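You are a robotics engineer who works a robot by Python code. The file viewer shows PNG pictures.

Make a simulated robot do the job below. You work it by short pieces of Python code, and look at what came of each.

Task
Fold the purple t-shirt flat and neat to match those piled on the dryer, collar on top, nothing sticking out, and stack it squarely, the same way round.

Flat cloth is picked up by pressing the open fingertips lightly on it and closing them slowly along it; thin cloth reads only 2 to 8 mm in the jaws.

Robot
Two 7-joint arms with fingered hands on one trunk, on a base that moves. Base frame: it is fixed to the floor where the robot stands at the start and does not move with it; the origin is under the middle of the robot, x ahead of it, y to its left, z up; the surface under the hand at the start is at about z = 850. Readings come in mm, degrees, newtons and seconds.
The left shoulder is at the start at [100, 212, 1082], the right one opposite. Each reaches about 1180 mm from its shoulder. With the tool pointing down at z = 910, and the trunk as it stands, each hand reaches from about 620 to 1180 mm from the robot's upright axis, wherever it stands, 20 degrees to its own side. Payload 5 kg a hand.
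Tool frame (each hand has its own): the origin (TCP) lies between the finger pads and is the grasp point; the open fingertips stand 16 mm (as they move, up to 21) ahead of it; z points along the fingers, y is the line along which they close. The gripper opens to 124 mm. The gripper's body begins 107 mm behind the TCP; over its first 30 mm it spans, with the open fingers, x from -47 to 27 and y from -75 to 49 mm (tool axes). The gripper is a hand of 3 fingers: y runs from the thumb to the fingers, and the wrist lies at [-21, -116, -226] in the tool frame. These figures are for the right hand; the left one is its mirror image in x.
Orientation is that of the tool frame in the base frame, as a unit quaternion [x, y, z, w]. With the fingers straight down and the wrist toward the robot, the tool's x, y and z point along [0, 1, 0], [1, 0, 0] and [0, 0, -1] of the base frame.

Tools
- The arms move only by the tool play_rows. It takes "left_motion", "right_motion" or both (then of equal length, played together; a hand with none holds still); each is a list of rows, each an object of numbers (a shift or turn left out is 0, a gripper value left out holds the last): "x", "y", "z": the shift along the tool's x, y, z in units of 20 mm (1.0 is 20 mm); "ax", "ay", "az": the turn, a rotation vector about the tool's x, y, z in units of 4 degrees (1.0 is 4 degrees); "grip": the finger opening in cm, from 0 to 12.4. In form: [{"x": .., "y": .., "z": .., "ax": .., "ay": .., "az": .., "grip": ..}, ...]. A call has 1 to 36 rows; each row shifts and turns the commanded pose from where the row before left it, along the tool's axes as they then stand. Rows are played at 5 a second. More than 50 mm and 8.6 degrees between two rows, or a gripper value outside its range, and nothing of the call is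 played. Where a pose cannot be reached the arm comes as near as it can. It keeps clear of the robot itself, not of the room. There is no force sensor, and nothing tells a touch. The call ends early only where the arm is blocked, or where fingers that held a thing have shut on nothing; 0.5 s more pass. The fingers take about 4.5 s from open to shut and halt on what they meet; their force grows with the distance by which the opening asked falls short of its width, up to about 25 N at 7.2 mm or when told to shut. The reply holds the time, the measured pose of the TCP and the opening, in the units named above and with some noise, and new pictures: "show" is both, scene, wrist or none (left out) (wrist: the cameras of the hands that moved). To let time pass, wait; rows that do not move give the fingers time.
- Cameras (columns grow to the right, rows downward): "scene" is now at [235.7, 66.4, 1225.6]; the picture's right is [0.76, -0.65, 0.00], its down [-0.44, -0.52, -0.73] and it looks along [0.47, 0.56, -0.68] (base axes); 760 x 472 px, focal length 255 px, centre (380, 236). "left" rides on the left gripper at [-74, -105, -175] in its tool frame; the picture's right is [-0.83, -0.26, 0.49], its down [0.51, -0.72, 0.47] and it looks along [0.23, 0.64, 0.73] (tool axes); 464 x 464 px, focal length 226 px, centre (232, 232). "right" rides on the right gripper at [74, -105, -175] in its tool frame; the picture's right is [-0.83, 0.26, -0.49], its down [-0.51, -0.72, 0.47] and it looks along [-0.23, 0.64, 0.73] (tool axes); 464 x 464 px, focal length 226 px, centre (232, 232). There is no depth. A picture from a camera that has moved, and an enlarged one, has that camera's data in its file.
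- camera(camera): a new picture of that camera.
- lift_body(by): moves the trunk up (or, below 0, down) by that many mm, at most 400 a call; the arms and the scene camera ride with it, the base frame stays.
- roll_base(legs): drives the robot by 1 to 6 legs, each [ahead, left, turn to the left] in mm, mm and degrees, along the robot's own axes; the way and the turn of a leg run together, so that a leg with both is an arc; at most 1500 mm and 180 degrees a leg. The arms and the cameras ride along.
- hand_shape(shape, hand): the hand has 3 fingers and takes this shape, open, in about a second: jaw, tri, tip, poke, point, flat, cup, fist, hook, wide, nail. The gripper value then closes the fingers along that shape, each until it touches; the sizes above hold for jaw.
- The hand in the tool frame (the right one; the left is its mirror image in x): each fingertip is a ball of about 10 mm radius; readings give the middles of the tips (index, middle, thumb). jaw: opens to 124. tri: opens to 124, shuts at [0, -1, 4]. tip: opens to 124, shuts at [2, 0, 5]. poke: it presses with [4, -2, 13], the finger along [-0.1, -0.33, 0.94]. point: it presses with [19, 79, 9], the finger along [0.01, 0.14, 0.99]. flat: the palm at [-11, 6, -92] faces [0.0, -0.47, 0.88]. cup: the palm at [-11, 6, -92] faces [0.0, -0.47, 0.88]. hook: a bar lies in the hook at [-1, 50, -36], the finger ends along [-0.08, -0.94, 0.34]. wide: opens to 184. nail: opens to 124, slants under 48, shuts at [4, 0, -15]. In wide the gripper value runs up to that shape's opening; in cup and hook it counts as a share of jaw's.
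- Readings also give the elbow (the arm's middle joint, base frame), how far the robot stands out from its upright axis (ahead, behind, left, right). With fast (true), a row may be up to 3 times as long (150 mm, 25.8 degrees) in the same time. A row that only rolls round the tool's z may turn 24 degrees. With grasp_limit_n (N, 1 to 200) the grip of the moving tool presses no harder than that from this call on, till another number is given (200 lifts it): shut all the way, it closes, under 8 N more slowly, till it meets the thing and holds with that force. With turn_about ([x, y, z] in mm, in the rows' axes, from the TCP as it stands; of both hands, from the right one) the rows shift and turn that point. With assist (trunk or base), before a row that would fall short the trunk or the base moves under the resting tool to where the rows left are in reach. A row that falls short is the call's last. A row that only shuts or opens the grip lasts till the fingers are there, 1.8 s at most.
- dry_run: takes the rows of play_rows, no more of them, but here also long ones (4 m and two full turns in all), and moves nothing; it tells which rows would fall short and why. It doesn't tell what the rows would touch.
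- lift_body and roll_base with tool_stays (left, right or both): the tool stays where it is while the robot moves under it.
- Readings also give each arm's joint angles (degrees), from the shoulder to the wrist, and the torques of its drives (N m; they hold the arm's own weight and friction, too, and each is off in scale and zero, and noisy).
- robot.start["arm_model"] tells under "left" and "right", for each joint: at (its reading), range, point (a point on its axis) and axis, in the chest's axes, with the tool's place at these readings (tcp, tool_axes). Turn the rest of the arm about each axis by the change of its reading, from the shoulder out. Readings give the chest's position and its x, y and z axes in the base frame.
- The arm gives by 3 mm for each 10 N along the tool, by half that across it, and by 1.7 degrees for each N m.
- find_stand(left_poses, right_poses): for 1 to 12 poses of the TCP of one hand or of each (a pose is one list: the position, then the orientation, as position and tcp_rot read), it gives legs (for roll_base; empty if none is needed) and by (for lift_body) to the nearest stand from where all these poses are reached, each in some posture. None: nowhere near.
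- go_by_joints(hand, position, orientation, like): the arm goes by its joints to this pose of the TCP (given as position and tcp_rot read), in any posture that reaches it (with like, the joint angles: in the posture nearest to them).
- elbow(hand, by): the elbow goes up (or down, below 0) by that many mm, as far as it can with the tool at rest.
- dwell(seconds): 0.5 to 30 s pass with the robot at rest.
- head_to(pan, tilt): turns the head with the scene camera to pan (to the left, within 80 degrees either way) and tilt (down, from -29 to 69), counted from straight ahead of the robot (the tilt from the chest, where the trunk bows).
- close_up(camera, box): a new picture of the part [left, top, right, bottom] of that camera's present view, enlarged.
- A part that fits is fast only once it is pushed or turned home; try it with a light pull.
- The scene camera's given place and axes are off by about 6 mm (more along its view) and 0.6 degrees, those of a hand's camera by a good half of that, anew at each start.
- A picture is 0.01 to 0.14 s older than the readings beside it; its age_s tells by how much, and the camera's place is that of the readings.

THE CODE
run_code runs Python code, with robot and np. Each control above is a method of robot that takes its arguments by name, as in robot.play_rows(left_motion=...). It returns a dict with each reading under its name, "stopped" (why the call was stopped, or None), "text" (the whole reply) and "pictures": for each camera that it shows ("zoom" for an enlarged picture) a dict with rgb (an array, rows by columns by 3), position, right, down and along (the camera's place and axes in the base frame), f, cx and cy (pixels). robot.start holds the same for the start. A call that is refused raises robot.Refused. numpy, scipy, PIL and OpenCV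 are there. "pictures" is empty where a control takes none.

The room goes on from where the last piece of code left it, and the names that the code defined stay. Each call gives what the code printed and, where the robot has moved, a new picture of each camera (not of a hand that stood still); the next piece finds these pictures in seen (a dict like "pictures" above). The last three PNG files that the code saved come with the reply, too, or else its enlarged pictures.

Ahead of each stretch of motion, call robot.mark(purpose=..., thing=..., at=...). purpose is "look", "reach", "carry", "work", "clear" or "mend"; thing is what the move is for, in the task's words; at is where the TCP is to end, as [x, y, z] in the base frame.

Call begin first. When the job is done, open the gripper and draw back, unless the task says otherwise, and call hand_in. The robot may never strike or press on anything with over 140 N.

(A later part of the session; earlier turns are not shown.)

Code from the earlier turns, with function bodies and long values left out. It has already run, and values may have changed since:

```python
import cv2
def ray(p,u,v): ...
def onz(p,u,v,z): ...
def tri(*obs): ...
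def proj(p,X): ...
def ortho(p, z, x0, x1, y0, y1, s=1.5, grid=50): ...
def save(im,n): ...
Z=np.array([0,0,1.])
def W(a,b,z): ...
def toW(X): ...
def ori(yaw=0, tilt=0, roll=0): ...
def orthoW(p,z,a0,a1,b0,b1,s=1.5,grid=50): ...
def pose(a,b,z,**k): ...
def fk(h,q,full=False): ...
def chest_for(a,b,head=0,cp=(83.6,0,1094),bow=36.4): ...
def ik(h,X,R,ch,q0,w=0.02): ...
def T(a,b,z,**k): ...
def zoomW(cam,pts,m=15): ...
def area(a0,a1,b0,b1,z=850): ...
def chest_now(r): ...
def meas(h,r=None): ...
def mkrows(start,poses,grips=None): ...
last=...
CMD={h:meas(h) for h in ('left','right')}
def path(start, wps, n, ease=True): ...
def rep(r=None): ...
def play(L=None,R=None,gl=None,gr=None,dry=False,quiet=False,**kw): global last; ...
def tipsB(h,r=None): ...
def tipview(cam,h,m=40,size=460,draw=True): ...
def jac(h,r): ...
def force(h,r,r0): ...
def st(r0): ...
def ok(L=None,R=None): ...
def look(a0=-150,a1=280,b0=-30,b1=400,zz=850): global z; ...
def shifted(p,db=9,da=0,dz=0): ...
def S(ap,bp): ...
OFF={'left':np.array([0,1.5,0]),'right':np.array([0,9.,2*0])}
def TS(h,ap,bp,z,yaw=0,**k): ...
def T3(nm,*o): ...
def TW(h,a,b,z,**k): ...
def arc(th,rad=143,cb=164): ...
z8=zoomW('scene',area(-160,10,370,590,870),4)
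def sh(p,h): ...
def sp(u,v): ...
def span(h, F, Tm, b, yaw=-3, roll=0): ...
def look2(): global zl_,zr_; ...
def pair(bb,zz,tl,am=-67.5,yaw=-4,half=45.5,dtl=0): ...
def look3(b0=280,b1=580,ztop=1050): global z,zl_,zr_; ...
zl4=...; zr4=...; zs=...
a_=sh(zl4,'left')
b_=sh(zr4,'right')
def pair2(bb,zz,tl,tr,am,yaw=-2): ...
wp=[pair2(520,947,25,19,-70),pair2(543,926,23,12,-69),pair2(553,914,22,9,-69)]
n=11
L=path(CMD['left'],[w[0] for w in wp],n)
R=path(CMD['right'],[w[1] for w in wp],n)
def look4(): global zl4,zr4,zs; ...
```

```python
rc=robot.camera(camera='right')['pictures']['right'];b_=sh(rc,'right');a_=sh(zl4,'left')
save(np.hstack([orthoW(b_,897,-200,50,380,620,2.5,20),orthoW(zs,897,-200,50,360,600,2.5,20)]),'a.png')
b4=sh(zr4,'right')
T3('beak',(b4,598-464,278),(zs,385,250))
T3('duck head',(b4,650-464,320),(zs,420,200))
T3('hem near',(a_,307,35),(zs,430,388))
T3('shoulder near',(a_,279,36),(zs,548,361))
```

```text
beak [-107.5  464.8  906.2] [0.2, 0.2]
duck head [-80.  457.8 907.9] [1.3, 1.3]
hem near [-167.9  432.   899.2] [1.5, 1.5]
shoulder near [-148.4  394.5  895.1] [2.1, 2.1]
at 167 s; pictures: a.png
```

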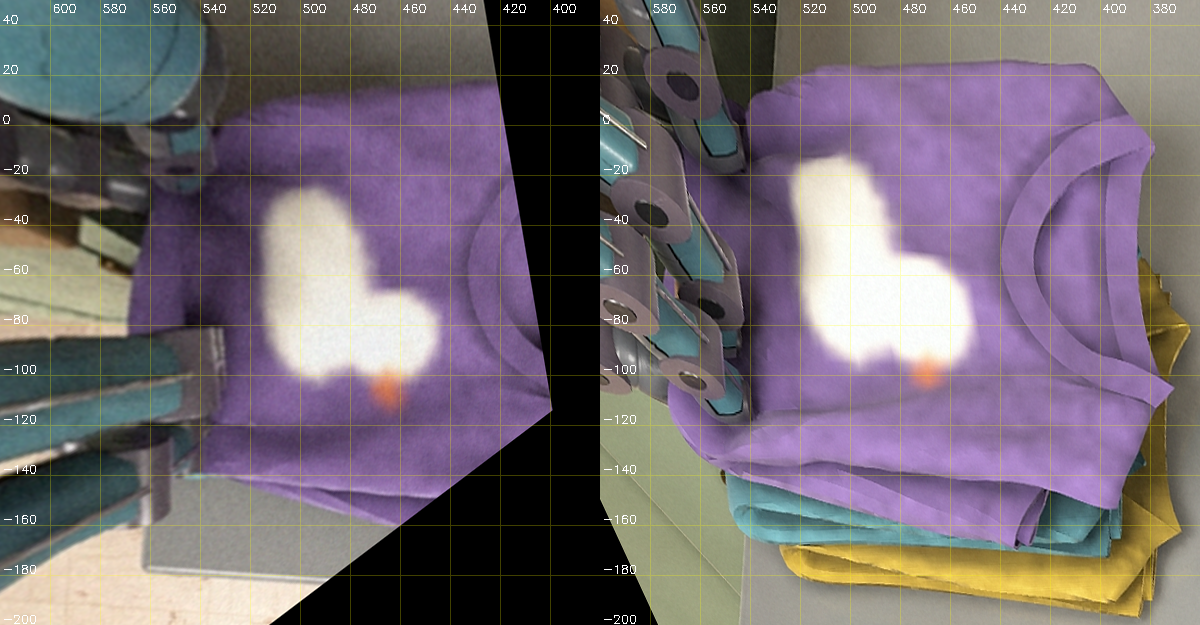

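```python
robot.mark(purpose='clear',thing='folded purple t-shirt',at=[float(v) for v in pair2(545,960,10,0,-69)[0][0]])
p0=pair2(552,912,22,8,-70);p1=pair2(551,935,18,5,-70);p2=pair2(545,962,10,0,-70)
L=[p0[0]]*2+path(p0[0],[p1[0],p2[0]],7);R=[p0[1]]*2+path(p0[1],[p1[1],p2[1]],7)
g=[12,17]+[17]*7
if ok(L,R):
    play(L,R,g,g);look4()
```

```text
t 169.4 stopped None
left W [-111.   545.   960.1] err [ 1.5  1.4 -1.9] roterr [-0.4 -0.1  0.4] gap 17.8 tips [[-7.6, 17.5, 3.7], [15.7, 18.8, 4.9], [0.5, -19.4, 3.3]] 
   q [77.6, 65.9, -40.7, 97.9, 117.0, -77.8, -70.7] tq [26.32, 20.61, 17.75, 3.23, 1.41, 0.77, 0.11]
right W [-20.4 535.4 963. ] err [ 0.2 -0.5 -1. ] roterr [ 0.  -0.1 -0.1] gap 17.0 tips [[7.9, 18.5, 4.9], [-15.0, 17.9, 4.7], [-0.5, -20.3, 4.4]] 
   q [114.5, -1.5, -83.9, 63.2, 99.0, -59.7, -28.1] tq [51.63, -2.36, 16.91, 5.62, 1.54, 1.24, 0.24]
at 169 s; pictures: scene, right, left, a.png, b.png, c.png
```

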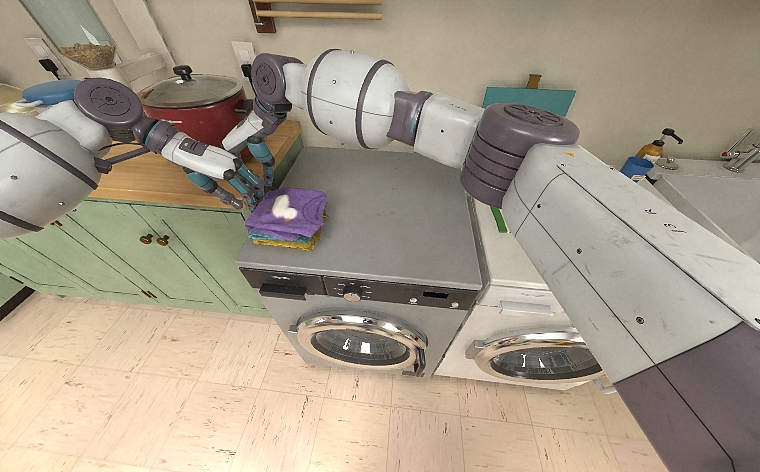

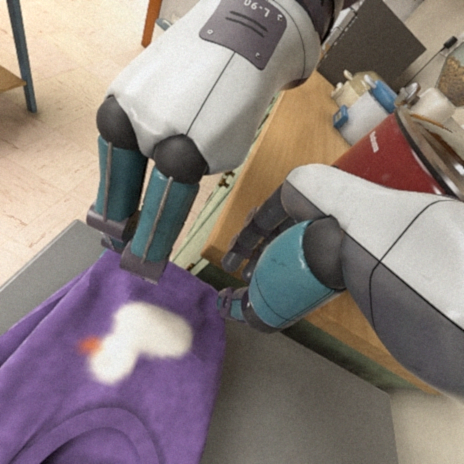

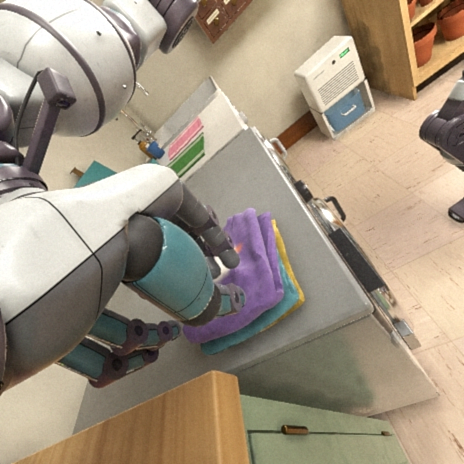

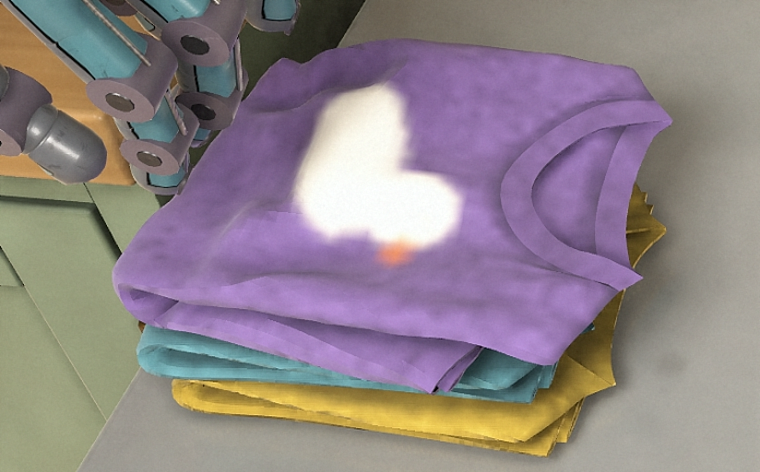

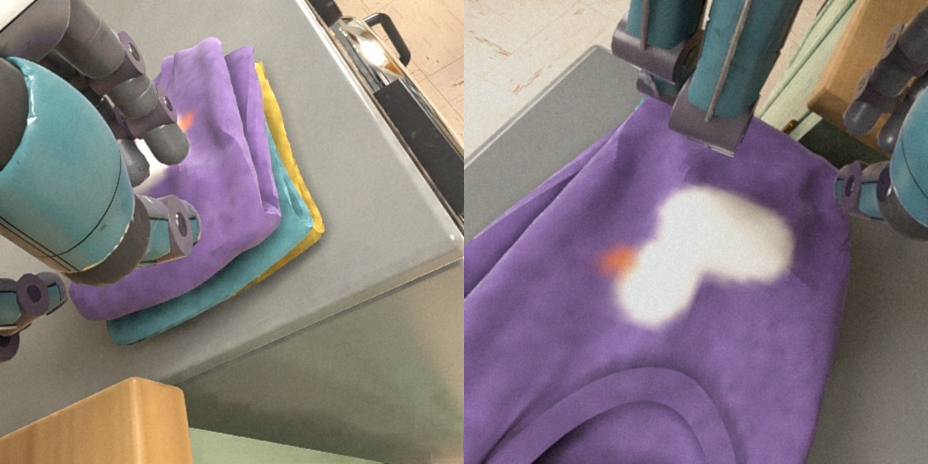

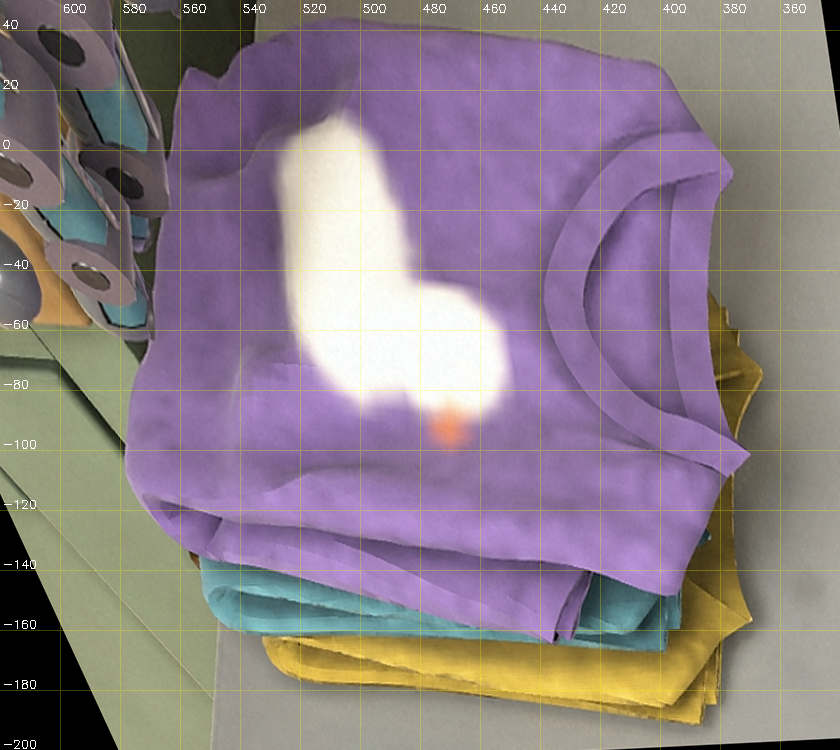

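```python
b4=sh(zr4,'right');a4=sh(zl4,'left')
T3('beak',(b4,618-464,262),(zs,393,252),(a4,185,122))
T3('duck tail',(b4,795-464,245),(zs,383,85))
T3('duck belly',(b4,700-464,186),(zs,297,200))
T3('duck neck',(b4,702-464,271),(zs,408,170))
T3('collar low',(b4,640-464,367),(zs,501,190))
T3('hem near',(a4,254,47),(zs,436,391))
T3('shoulder near',(a4,218,39),(zs,553,362))
T3('nose near',(a4,279,215),(zs,125,292))
T3('nose far',(a4,72,290),(zs,281,59))
# plane-sweep height map scene vs right camera
def gray(p,zz):
    im=orthoW(p,zz,-170,40,380,590,2,0).astype(np.float32).mean(2)
    im=cv2.GaussianBlur(im,(0,0),2.0);return im-cv2.GaussianBlur(im,(0,0),9)
zsv=np.arange(880,945,1.5);C=[]
for zz in zsv:
    p,q=gray(zs,zz),gray(b4,zz);f=lambda x:cv2.GaussianBlur(x,(0,0),16)
    C.append(f(p*q)/np.sqrt(f(p*p)*f(q*q)+1e-6))
C=np.array(C);Hm=zsv[C.argmax(0)];Q=C.max(0)
print('   b:',[590-j//2 for j in range(40,400,40)])
for i in range(60,380,40): print(40-i//2,[f'{Hm[i,j]:.0f}' if Q[i,j]>.45 else ' - ' for j in range(40,400,40)])
```

```text
beak [-107.   461.5  907.3] [0.9, 1.8, 1.3]
duck tail [-31.  489.1 923.3] [4.2, 4.2]
duck belly [-89.8 503.6 914.3] [0.4, 0.4]
duck neck [-69.5 467.5 912.9] [1.5, 1.5]
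collar low [-76.  428.6 910.1] [0.8, 0.8]
hem near [-169.1  430.2  898.3] [0.8, 0.8]
shoulder near [-148.8  392.8  894.8] [1.7, 1.7]
nose near [-138.2  554.5  907.9] [1.9, 1.9]
nose far [-11.2 534.5 920.3] [0.1, 0.1]
   b: [570, 550, 530, 510, 490, 470, 450, 430, 410]
10 [' - ', ' - ', ' - ', ' - ', ' - ', '914', '912', ' - ', ' - ']
-10 [' - ', ' - ', ' - ', ' - ', '924', '920', '913', ' - ', ' - ']
-30 [' - ', ' - ', '913', '924', '925', '925', '913', '906', ' - ']
-50 [' - ', ' - ', '913', '924', '925', '926', '910', '904', ' - ']
-70 [' - ', ' - ', ' - ', '918', '919', '912', '910', '904', '898']
-90 [' - ', ' - ', '906', '916', '908', '904', '902', '902', '898']
-110 [' - ', ' - ', '919', '916', '907', '904', '902', '902', ' - ']
-130 [' - ', ' - ', ' - ', '914', '914', '906', '907', '942', ' - ']
at 169 s; pictures: none, as the robot has not moved
```

```python
def patL(a,b,zz,roll=3,yaw=-92): return TW('left',a,b,zz,yaw=yaw,tilt=0,roll=roll)
def patR(a,b,zz): return TW('right',a,b,zz,yaw=88,tilt=0)
robot.mark(purpose='work',thing='folded purple t-shirt, pat it flat on the pile',at=[float(v) for v in patL(-118,515,906)[0]])
L=path(CMD['left'],[patL(-118,517,948,roll=5)],6);R=path(CMD['right'],[patR(-24,505,950)],6)
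L2=path(L[-1],[patL(-118,517,908,roll=5)],6);R2=path(R[-1],[patR(-24,505,911)],6)
if ok(L+L2,R+R2):
    play(L,R,32,32,quiet=True);r0=last
    play(L2,R2,quiet=True);st(r0)
    ez={h:toW(meas(h)[0])[2]-toW(CMD[h][0])[2] for h in ('left','right')}
    dl=float(np.clip(ez['left']-3.0,-5,0));dr=float(np.clip(ez['right']-3.5,-5,0))
    play([(CMD['left'][0]+Z*dl,CMD['left'][1])],[(CMD['right'][0]+Z*dr,CMD['right'][1])],quiet=True);st(r0)
    look4()
```

```text
left z 911.2 err [0.9 0.8 3.2] F [0.8 0.2 8.7] gap 31.5 tz [3.7, 4.9, 4.6] | right z 913.0 err [-0.9 -0.3  2. ] F [-0.7  2.2  5. ] gap 31.8 tz [5.0, 5.4, 3.1]
left z 911.4 err [1.4 0.6 3.4] F [ 1.   1.1 10.3] gap 32.0 tz [4.9, 4.9, 3.2] | right z 912.7 err [-0.7 -0.1  3.2] F [-1.  -0.4  6.5] gap 34.2 tz [5.0, 4.0, 2.6]
at 174 s; pictures: scene, right, left, a.png, b.png, c.png
```

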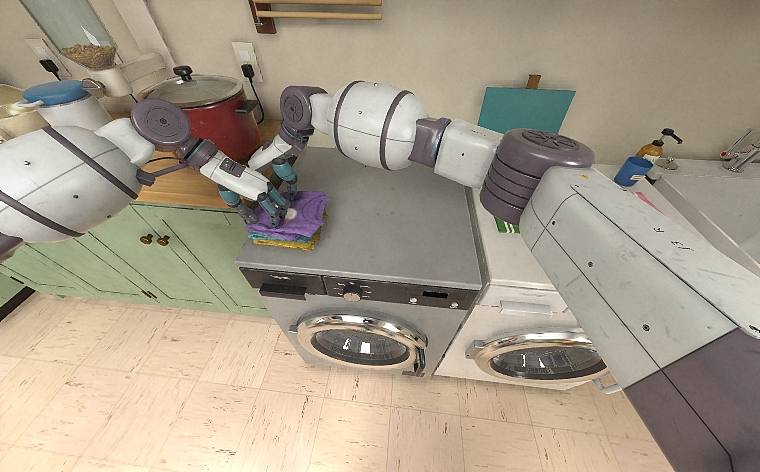

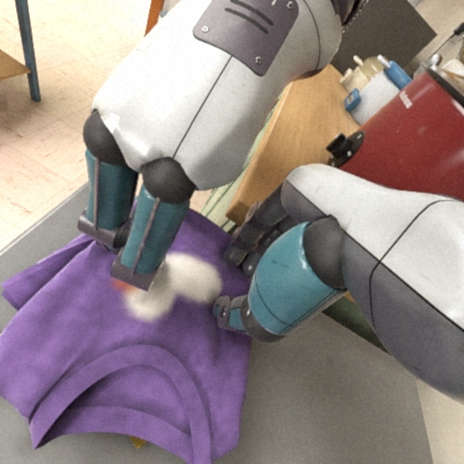

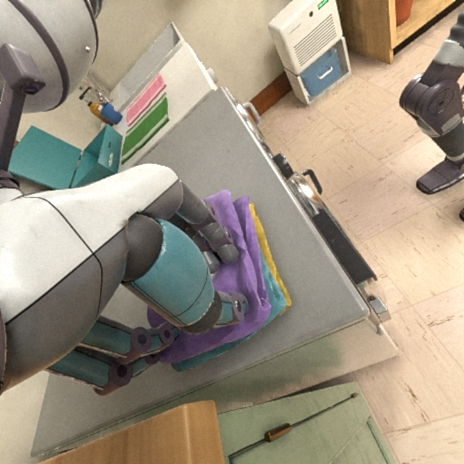

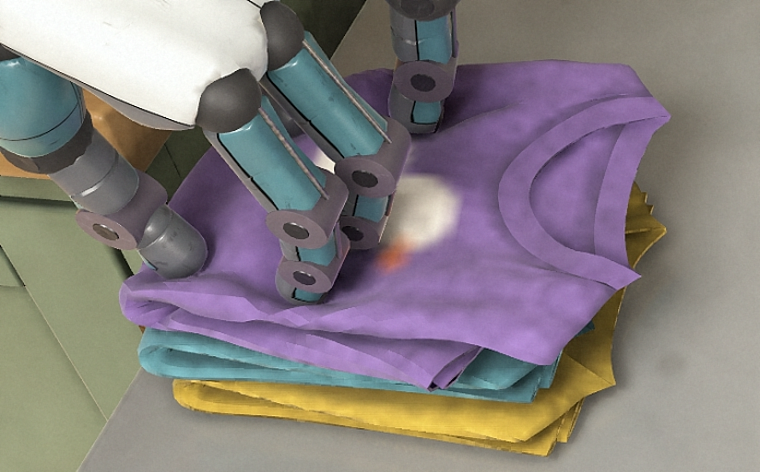

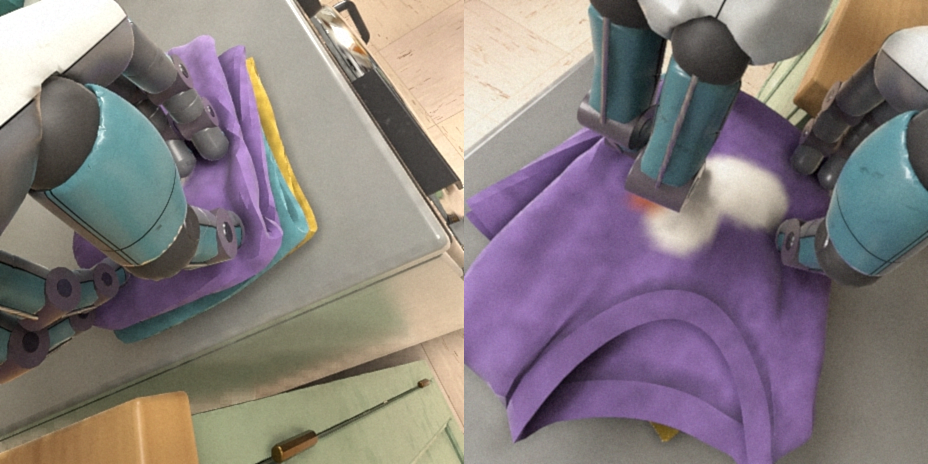

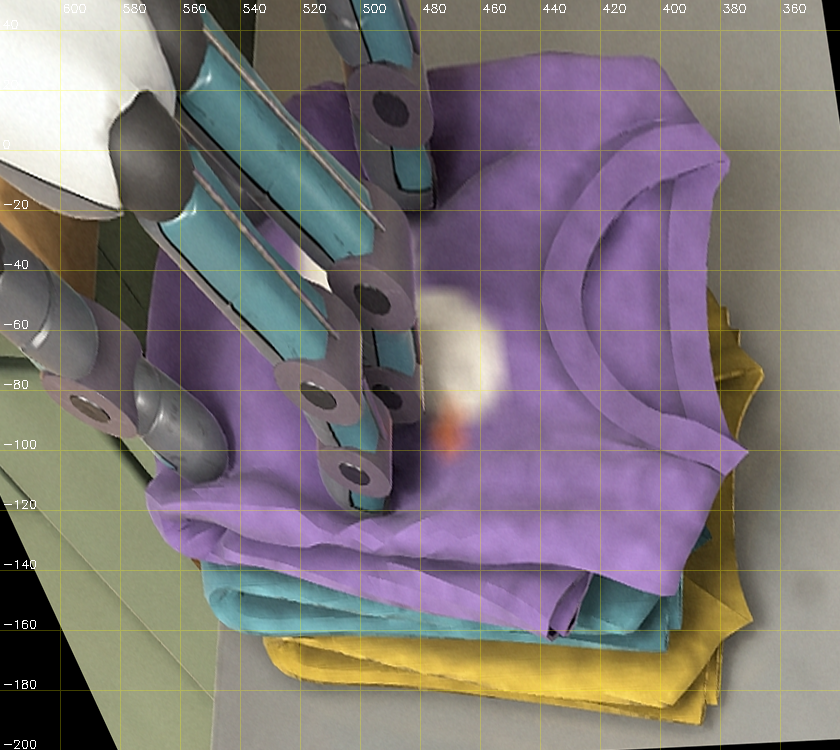

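```python
robot.mark(purpose='work',thing='folded purple t-shirt, tuck in the lower corner',at=[float(v) for v in patL(-166,468,905)[0]])
L=path(CMD['left'],[patL(-120,516,935,roll=4),patL(-175,485,938,roll=0,yaw=-102),patL(-202,468,918,roll=0,yaw=-106),patL(-198,468,906,roll=0,yaw=-106)],13)
if ok(L+[patL(-166,468,906,roll=0,yaw=-106)]):
    play(L,None,quiet=True);r1=last;st(r0)
    zs=zoomW('scene',area(-215,-110,390,540,890),4);save(zs['rgb'],'a.png')
    zl4=zoomW('left',area(-215,-110,390,540,890),8);zr4=zoomW('right',area(-215,-110,390,540,890),8)
    save(np.hstack([zl4['rgb'],zr4['rgb']]),'b.png')
```

```text
left z 904.8 err [ 1.2  0.6 -1.2] F [1.2 1.2 2.2] gap 32.5 tz [5.6, 6.2, 4.1] | right z 912.3 err [-0.5 -0.   2.8] F [-0.5  1.7  8.7] gap 28.0 tz [5.5, 5.0, 3.3]
at 177 s; pictures: scene, right, left, a.png, b.png
```

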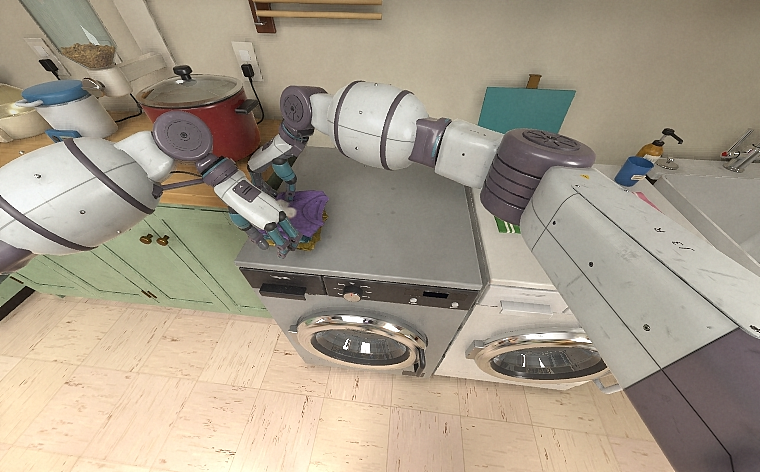

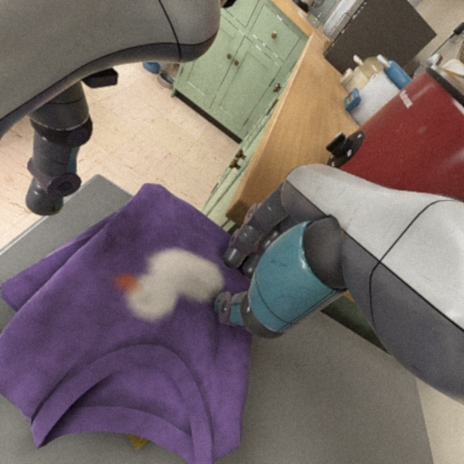

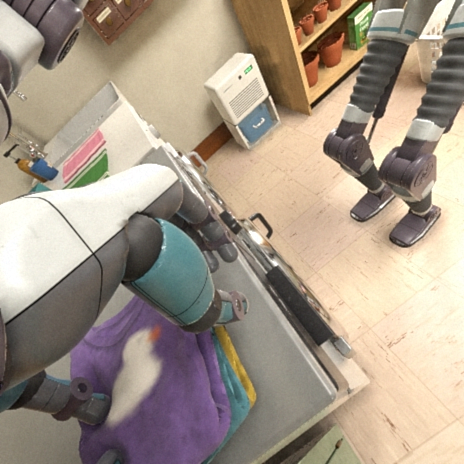

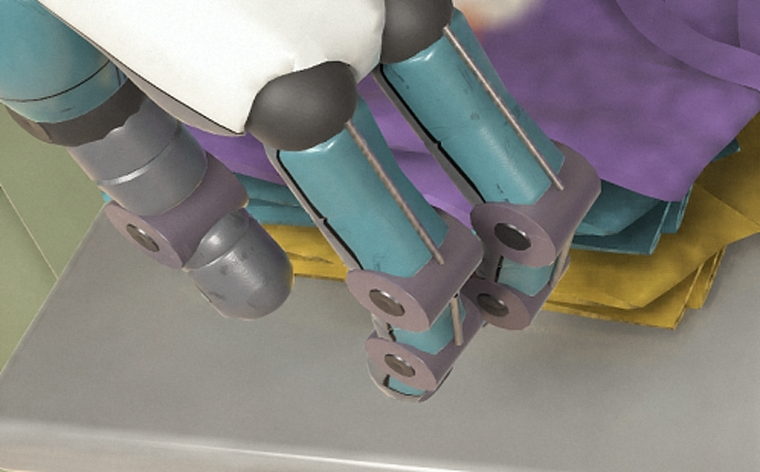

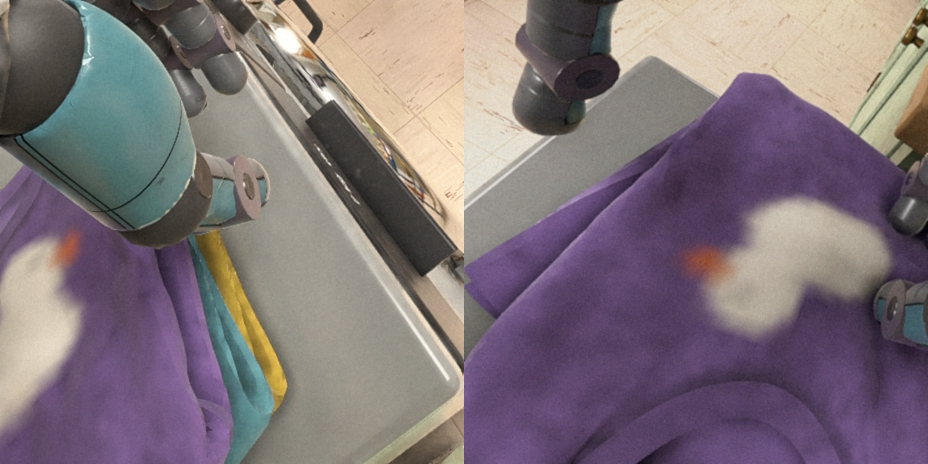

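```python
play(path(CMD['left'],[patL(-167,468,906,roll=0,yaw=-106)],7),None,quiet=True);st(r1)
zs=zoomW('scene',area(-200,-100,380,560,890),4);save(zs['rgb'],'a.png')
zl4=zoomW('left',area(-200,-100,390,560,890),8);zr4=zoomW('right',area(-200,-100,390,540,890),8)
save(np.hstack([zl4['rgb'],zr4['rgb']]),'b.png')
```

```text
left z 904.8 err [ 0.8  1.1 -1.2] F [-0.9  0.2 -0.5] gap 32.2 tz [5.6, 6.2, 4.1] | right z 912.2 err [-0.4 -0.3  2.7] F [ 1.7 -0.8 -1.4] gap 28.0 tz [5.5, 5.1, 3.3]
at 179 s; pictures: scene, left, a.png, b.png
```

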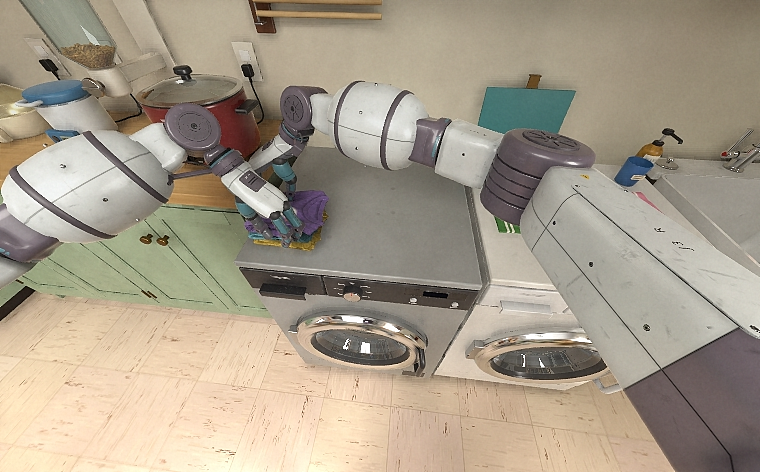

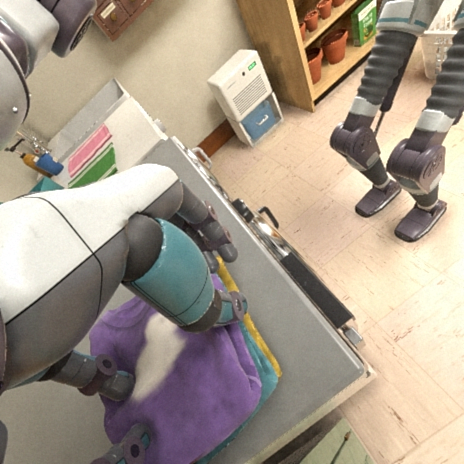

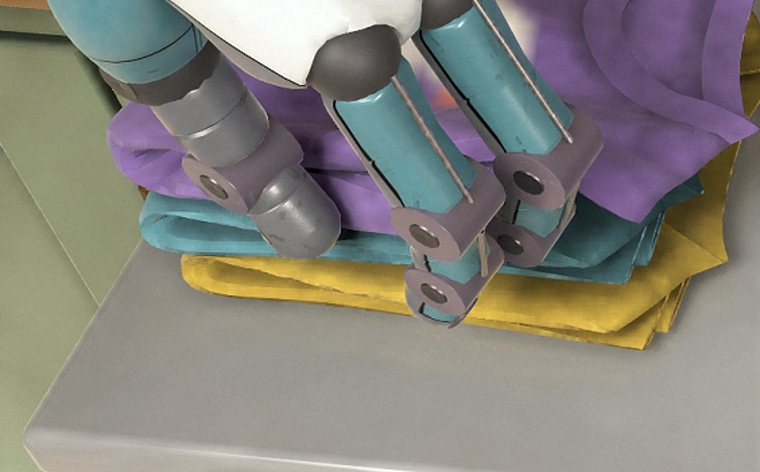

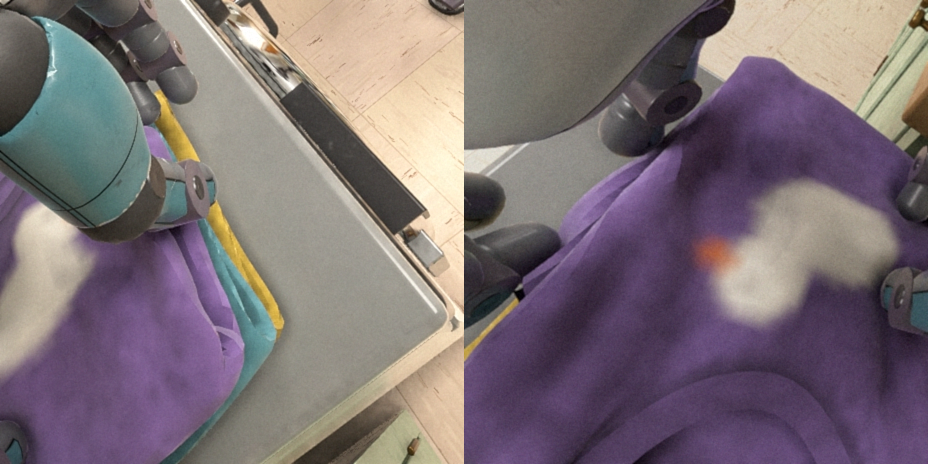

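```python
robot.mark(purpose='clear',thing='folded purple t-shirt',at=[float(v) for v in patL(-150,520,985)[0]])
L=[patL(-163.5,468,907,roll=0,yaw=-106)]*1
L+=path(L[-1],[patL(-182,468,913,roll=0,yaw=-106),patL(-180,485,955,roll=0,yaw=-100),patL(-140,520,985,roll=3,yaw=-92)],11)
R=[CMD['right']]*5+path(CMD['right'],[patR(-24,504,940),patR(-28,485,975)],7)
if ok(L,R):
    play(L,R);look4()
def hmap(p1,p2):
    zsv=np.arange(884,945,1.5);C=[]
    for zz in zsv:
        p,q=gray(p1,zz),gray(p2,zz);f=lambda x:cv2.GaussianBlur(x,(0,0),16)
        C.append(f(p*q)/np.sqrt(f(p*p)*f(q*q)+1e-6))
    C=np.array(C);Hm=zsv[C.argmax(0)];Q=C.max(0)
    print('   b:',[590-j//2 for j in range(40,400,40)])
    for i in range(60,380,40): print(40-i//2,[f'{Hm[i,j]:.0f}' if Q[i,j]>.45 else ' - ' for j in range(40,400,40)])
hmap(zs,sh(zr4,'right'))
```

```text
t 181.5 stopped None
left W [-135.4  518.5  983. ] err [ 1.6  1.5 -2. ] roterr [-0.2  0.1  0.4] gap 32.2 tips [[-8.6, 26.3, 5.6], [15.6, 25.3, 4.5], [-0.5, -25.8, 4.1]] 
   q [84.1, 64.4, -44.1, 104.4, 108.9, -83.7, -58.2] tq [27.41, 16.68, 17.26, 2.58, 1.01, 0.8, 0.1]
right W [-24.1 477.1 974.3] err [-0.1 -0.4 -0.7] roterr [-0.1 -0.1 -0.1] gap 32.2 tips [[9.8, 24.9, 5.0], [-16.2, 24.5, 5.5], [0.3, -26.2, 2.8]] 
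   q [114.6, 5.8, -83.0, 71.5, 98.9, -60.6, -26.7] tq [52.51, -2.27, 17.66, 7.12, 1.34, 1.26, 0.57]
   b: [570, 550, 530, 510, 490, 470, 450, 430, 410]
10 ['928', ' - ', ' - ', ' - ', ' - ', ' - ', '904', '908', '906']
-10 [' - ', ' - ', ' - ', ' - ', ' - ', ' - ', '910', '910', '906']
-30 [' - ', ' - ', ' - ', '917', '912', '910', '910', '905', '900']
-50 [' - ', ' - ', '888', '894', '912', '912', '911', '904', '900']
-70 [' - ', ' - ', '894', '908', '912', '912', '911', '904', '896']
-90 [' - ', ' - ', ' - ', '906', '904', '904', '902', '900', '898']
-110 [' - ', '884', '908', '908', '905', '904', '904', ' - ', '900']
-130 ['944', ' - ', ' - ', ' - ', '912', ' - ', ' - ', '911', '908']
at 182 s; pictures: scene, right, left, a.png, b.png, c.png
```

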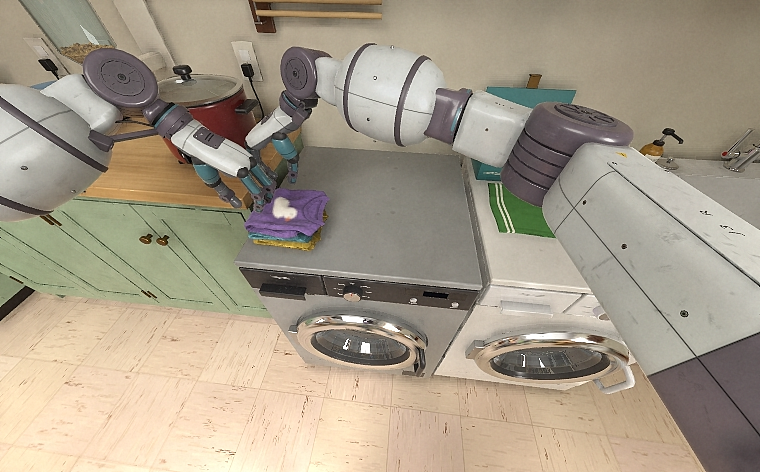

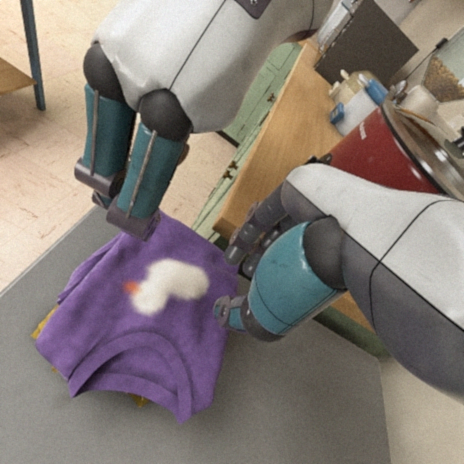

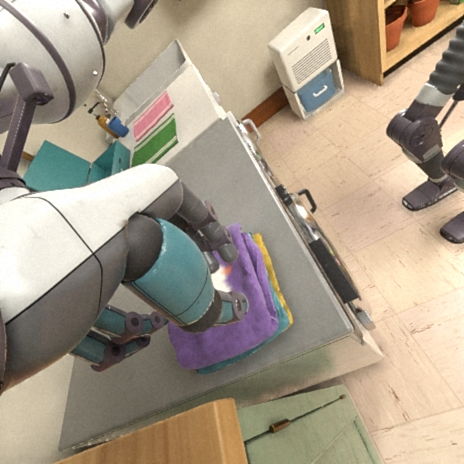

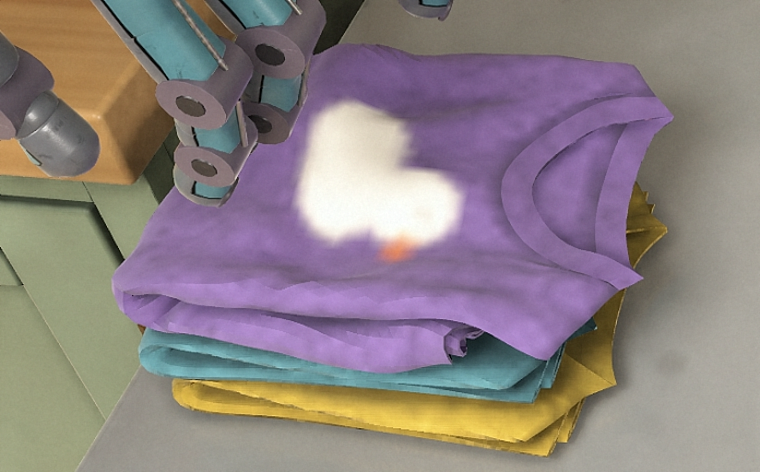

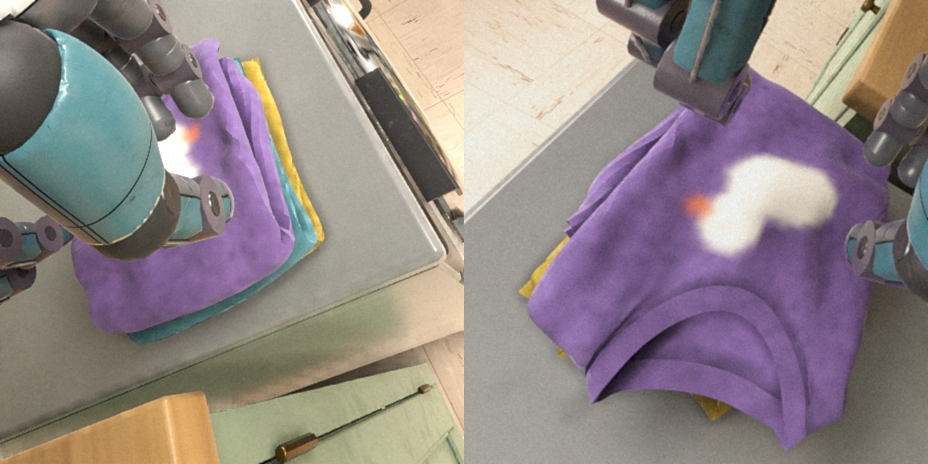

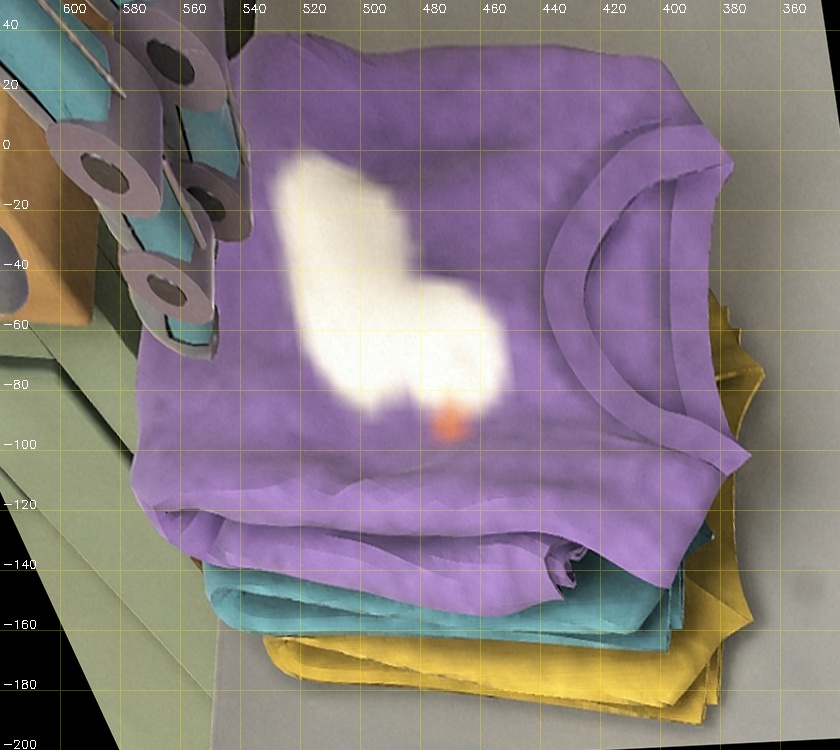

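```python
robot.mark(purpose='work',thing='folded purple t-shirt, pat it flat on the pile',at=[float(v) for v in patL(-133,468,909)[0]])
L=path(CMD['left'],[patL(-134,474,950,roll=6),patL(-133,470,909,roll=6)],10);R=path(CMD['right'],[patR(-40,492,950),patR(-42,493,911)],10)
if ok(L,R):
    play(L,R,quiet=True);st(r0)
    robot.mark(purpose='clear',thing='folded purple t-shirt',at=[float(v) for v in patL(-190,560,1050)[0]])
    L=path(CMD['left'],[patL(-134,471,945,roll=6),patL(-160,500,1010,roll=4),patL(-200,560,1060,roll=0,yaw=-75)],18)
    R=path(CMD['right'],[patR(-42,491,947),patR(-35,400,1020),TW('right',-60,130,1060,yaw=50)],18)
    if ok(L,R):
        play(L,R,[None]*5+[80]*13,[None]*5+[80]*13)
        zs=zoomW('scene',area(-170,20,365,585,865)+[W(-150,560,920),W(0,560,920)],3);save(zs['rgb'],'a.png')
        zl4=zoomW('left',area(-170,20,365,585,890),8);zr4=zoomW('right',area(-170,20,365,585,880),8)
        save(np.hstack([zl4['rgb'],zr4['rgb']]),'b.png');save(orthoW(zs,900,-210,50,340,620,3,20),'c.png')
```

```text
left z 911.4 err [ 0.8 -0.2  2.4] F [-0.5  1.7  8.4] gap 32.5 tz [4.0, 4.5, 4.4] | right z 913.0 err [-0.9 -1.2  2. ] F [-0.3  1.1  5.1] gap 32.2 tz [4.7, 3.7, 2.8]
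t 188.2 stopped None
left W [-194.8  558.7 1057.6] err [ 2.2  1.7 -2.4] roterr [-0.   0.   0.5] gap 79.0 tips [[-8.3, 48.5, 4.7], [15.1, 50.6, 4.7], [-0.2, -51.1, 3.3]] 
   q [84.7, 76.8, -40.2, 112.9, 113.5, -79.2, -41.1] tq [21.76, 17.4, 16.76, -1.04, 0.88, 0.96, 0.18]
right W [ -55.8  122.2 1060.2] err [ 0.2 -0.3  0.2] roterr [-0.1  0.1 -0.5] gap 78.5 tips [[8.3, 49.2, 4.7], [-15.5, 49.4, 4.7], [-0.4, -50.6, 4.2]] 
   q [122.2, 48.3, -83.5, 108.4, 87.6, -60.9, 11.2] tq [43.29, -3.7, 19.19, 3.62, 0.63, 1.29, 0.35]
at 188 s; pictures: scene, right, left, a.png, b.png, c.png
```

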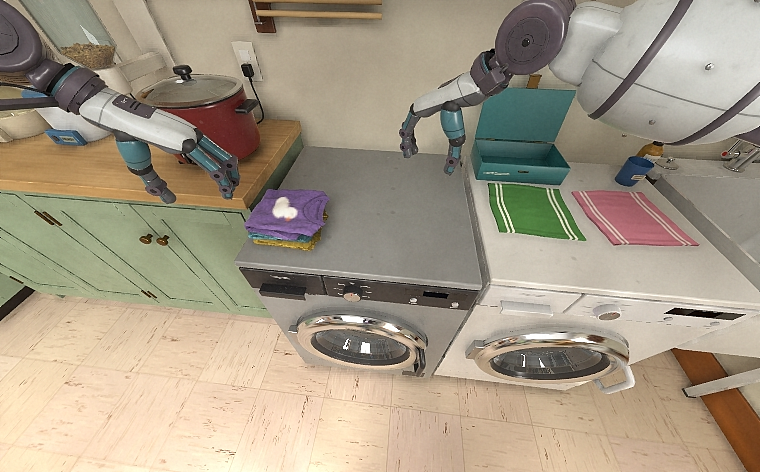

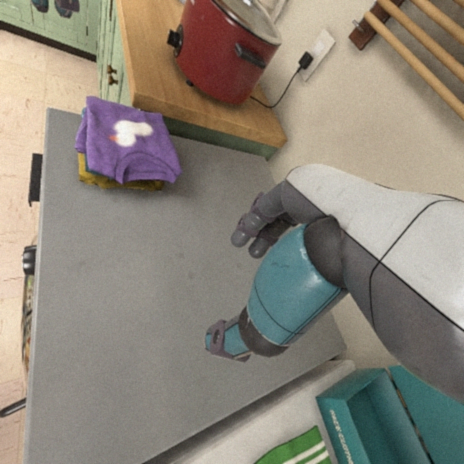

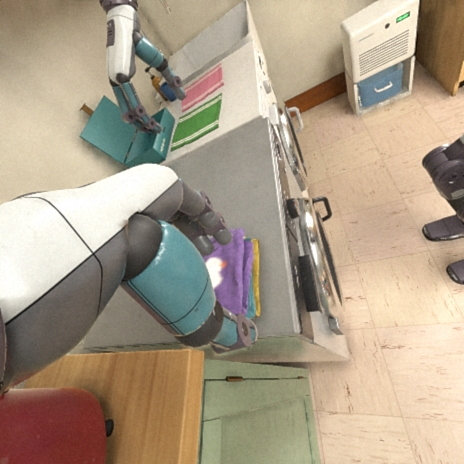

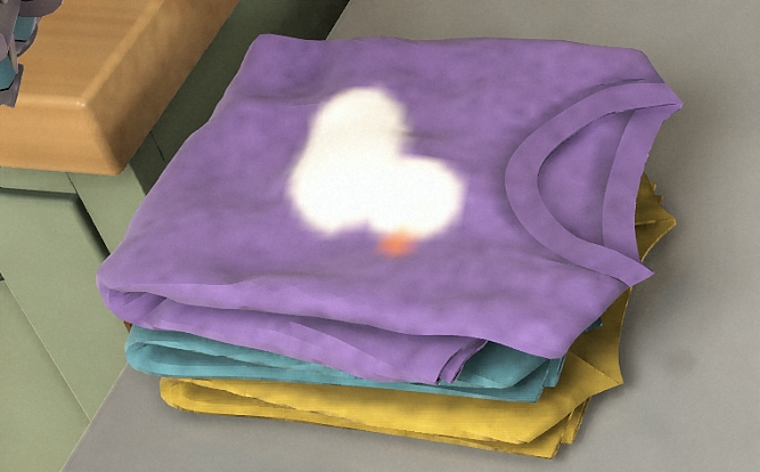

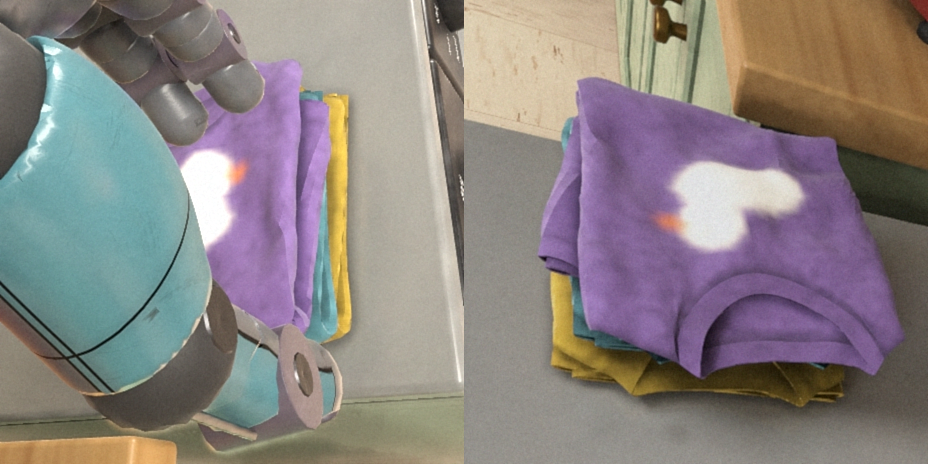

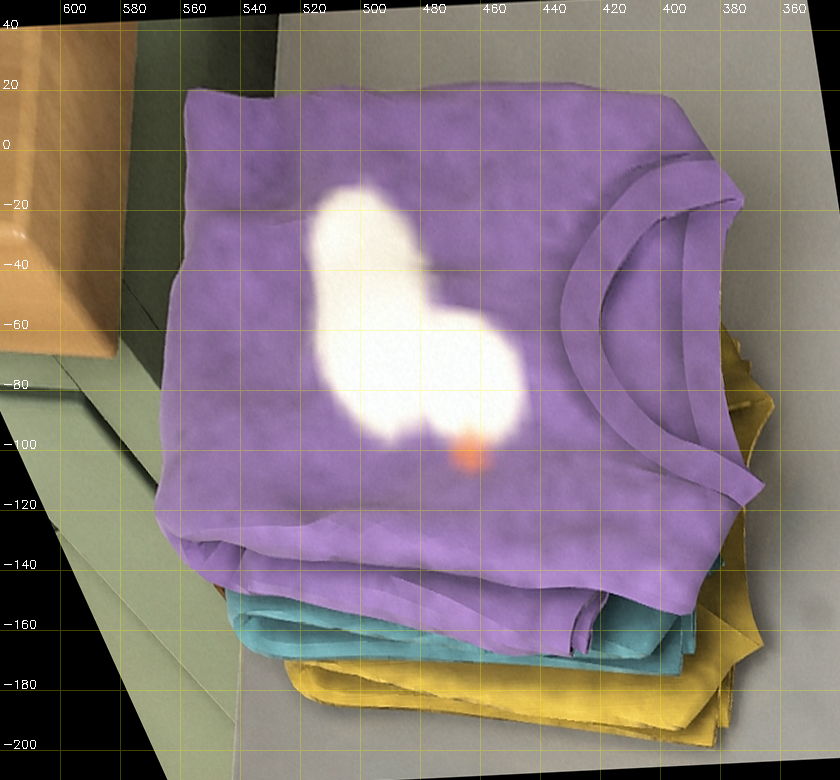

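```python
b4=sh(zr4,'right');a4=sh(zl4,'left')
T3('beak',(b4,668-464,222),(zs,395,243),(a4,238,172))
T3('collar near',(b4,700-464,377),(zs,654,273))
T3('collar far',(b4,873-464,375),(zs,683,104))
T3('shoulder near',(b4,589-464,328),(zs,556,356),(a4,299,60))
T3('shoulder far',(b4,904-464,335),(zs,641,50))
T3('nose far',(b4,835-464,138),(zs,259,35))
T3('nose near',(b4,581-464,79),(zs,98,274))
T3('hem near',(b4,539-464,255),(zs,438,383),(a4,329,106))
T3('yellow sh near',(b4,551-464,364),(zs,560,458),(a4,348,96))
T3('yellow col near',(b4,631-464,394),(zs,622,382))
T3('yellow col far',(b4,804-464,402),(zs,676,223))
T3('teal sh near',(zs,544,401),(a4,323,92))
hmap(zs,b4)
```

```text
beak [-105.   460.   906.6] [0.6, 2.0, 1.5]
collar near [-100.2  369.7  889.5] [1.0, 1.0]
collar far [ -8.  374.7 893.8] [0.6, 0.6]
shoulder near [-147.5  391.1  897.5] [1.3, 3.6, 2.8]
shoulder far [ 11.4 394.3 906.6] [1.6, 1.6]
nose far [  1.6 546.9 916. ] [1.6, 1.6]
nose near [-134.4  557.1  911.1] [1.5, 1.5]
hem near [-164.   430.4  899.2] [1.5, 2.6, 1.5]
yellow sh near [-161.2  398.7  855.9] [2.0, 2.9, 1.5]
yellow col near [-127.8  381.5  858.2] [0.8, 0.8]
yellow col far [-39.4 378.2 858.6] [2.4, 2.4]
teal sh near [-150.5  401.6  873.2] [1.2, 1.2]
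   b: [570, 550, 530, 510, 490, 470, 450, 430, 410]
10 [' - ', ' - ', '912', ' - ', ' - ', '902', '902', '904', '899']
-10 [' - ', '914', '912', '910', '911', '911', ' - ', ' - ', '898']
-30 ['908', '910', '911', '912', '912', '912', ' - ', ' - ', ' - ']
-50 [' - ', ' - ', '911', '912', '912', '912', '911', '908', '908']
-70 [' - ', ' - ', '910', '912', '914', '911', '911', '906', '902']
-90 [' - ', ' - ', '908', '910', '904', '904', '910', '904', '898']
-110 [' - ', ' - ', '910', '905', '904', '904', '902', '904', '899']
-130 ['938', ' - ', '884', '906', '904', '904', '904', '902', '900']
at 188 s; pictures: none, as the robot has not moved
```

```python
robot.mark(purpose='mend',thing='folded purple t-shirt, tuck in the lower corner',at=[float(v) for v in patL(-163,461,907)[0]])
L=path(CMD['left'],[patL(-203,485,965,roll=0,yaw=-100),patL(-200,461,918,roll=0,yaw=-110),patL(-190,461,906.5,roll=0,yaw=-110)],15)
L+=path(L[-1],[patL(-162.5,461,907,roll=0,yaw=-110)],7)
if ok(L):
    play(L,None,20,quiet=True);print(toW(meas('left')[0])-toW(CMD['left'][0]),last['left_finger_gap'])
    robot.mark(purpose='clear',thing='folded purple t-shirt',at=[float(v) for v in patL(-230,560,1060)[0]])
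    L=path(CMD['left'],[patL(-186,461,912,roll=0,yaw=-110),patL(-208,485,965,roll=0,yaw=-100),patL(-230,560,1060,roll=0,yaw=-80)],16)
    if ok(L):
        play(L,None,[None]*5+[110]*11)
        zs=zoomW('scene',area(-170,20,365,585,865)+[W(-150,560,920),W(0,560,920)],3);save(zs['rgb'],'a.png')
        zl4=zoomW('left',area(-170,20,365,585,890),8);zr4=zoomW('right',area(-170,20,365,585,880),8)
        save(np.hstack([zl4['rgb'],zr4['rgb']]),'b.png');save(orthoW(zs,900,-210,50,340,620,3,20),'c.png')
```

```text
[ 1.39120612  0.59370831 -1.1       ] 20.0
t 196.6 stopped None
left W [-225.3  558.7 1058. ] err [ 1.7  1.7 -2. ] roterr [-0.2 -0.1  0.4] gap 111.0 tips [[-9.4, 65.5, 5.2], [16.1, 63.8, 4.8], [0.3, -65.6, 3.6]] 
   q [82.5, 79.6, -38.7, 115.6, 117.3, -79.7, -45.6] tq [20.25, 18.64, 16.76, -0.98, 0.97, 0.77, 0.19]
right W [ -56.   122.1 1059.7] err [ 0.  -0.4 -0.3] roterr [0.  0.1 0.1] gap 78.5 tips [[8.3, 49.2, 4.7], [-15.5, 49.4, 4.7], [-0.4, -50.6, 4.2]] 
   q [122.3, 48.3, -83.6, 108.5, 87.3, -61.0, 11.9] tq [43.78, -3.24, 19.19, 3.4, 0.7, 1.41, 0.3]
at 197 s; pictures: scene, left, a.png, b.png, c.png
```

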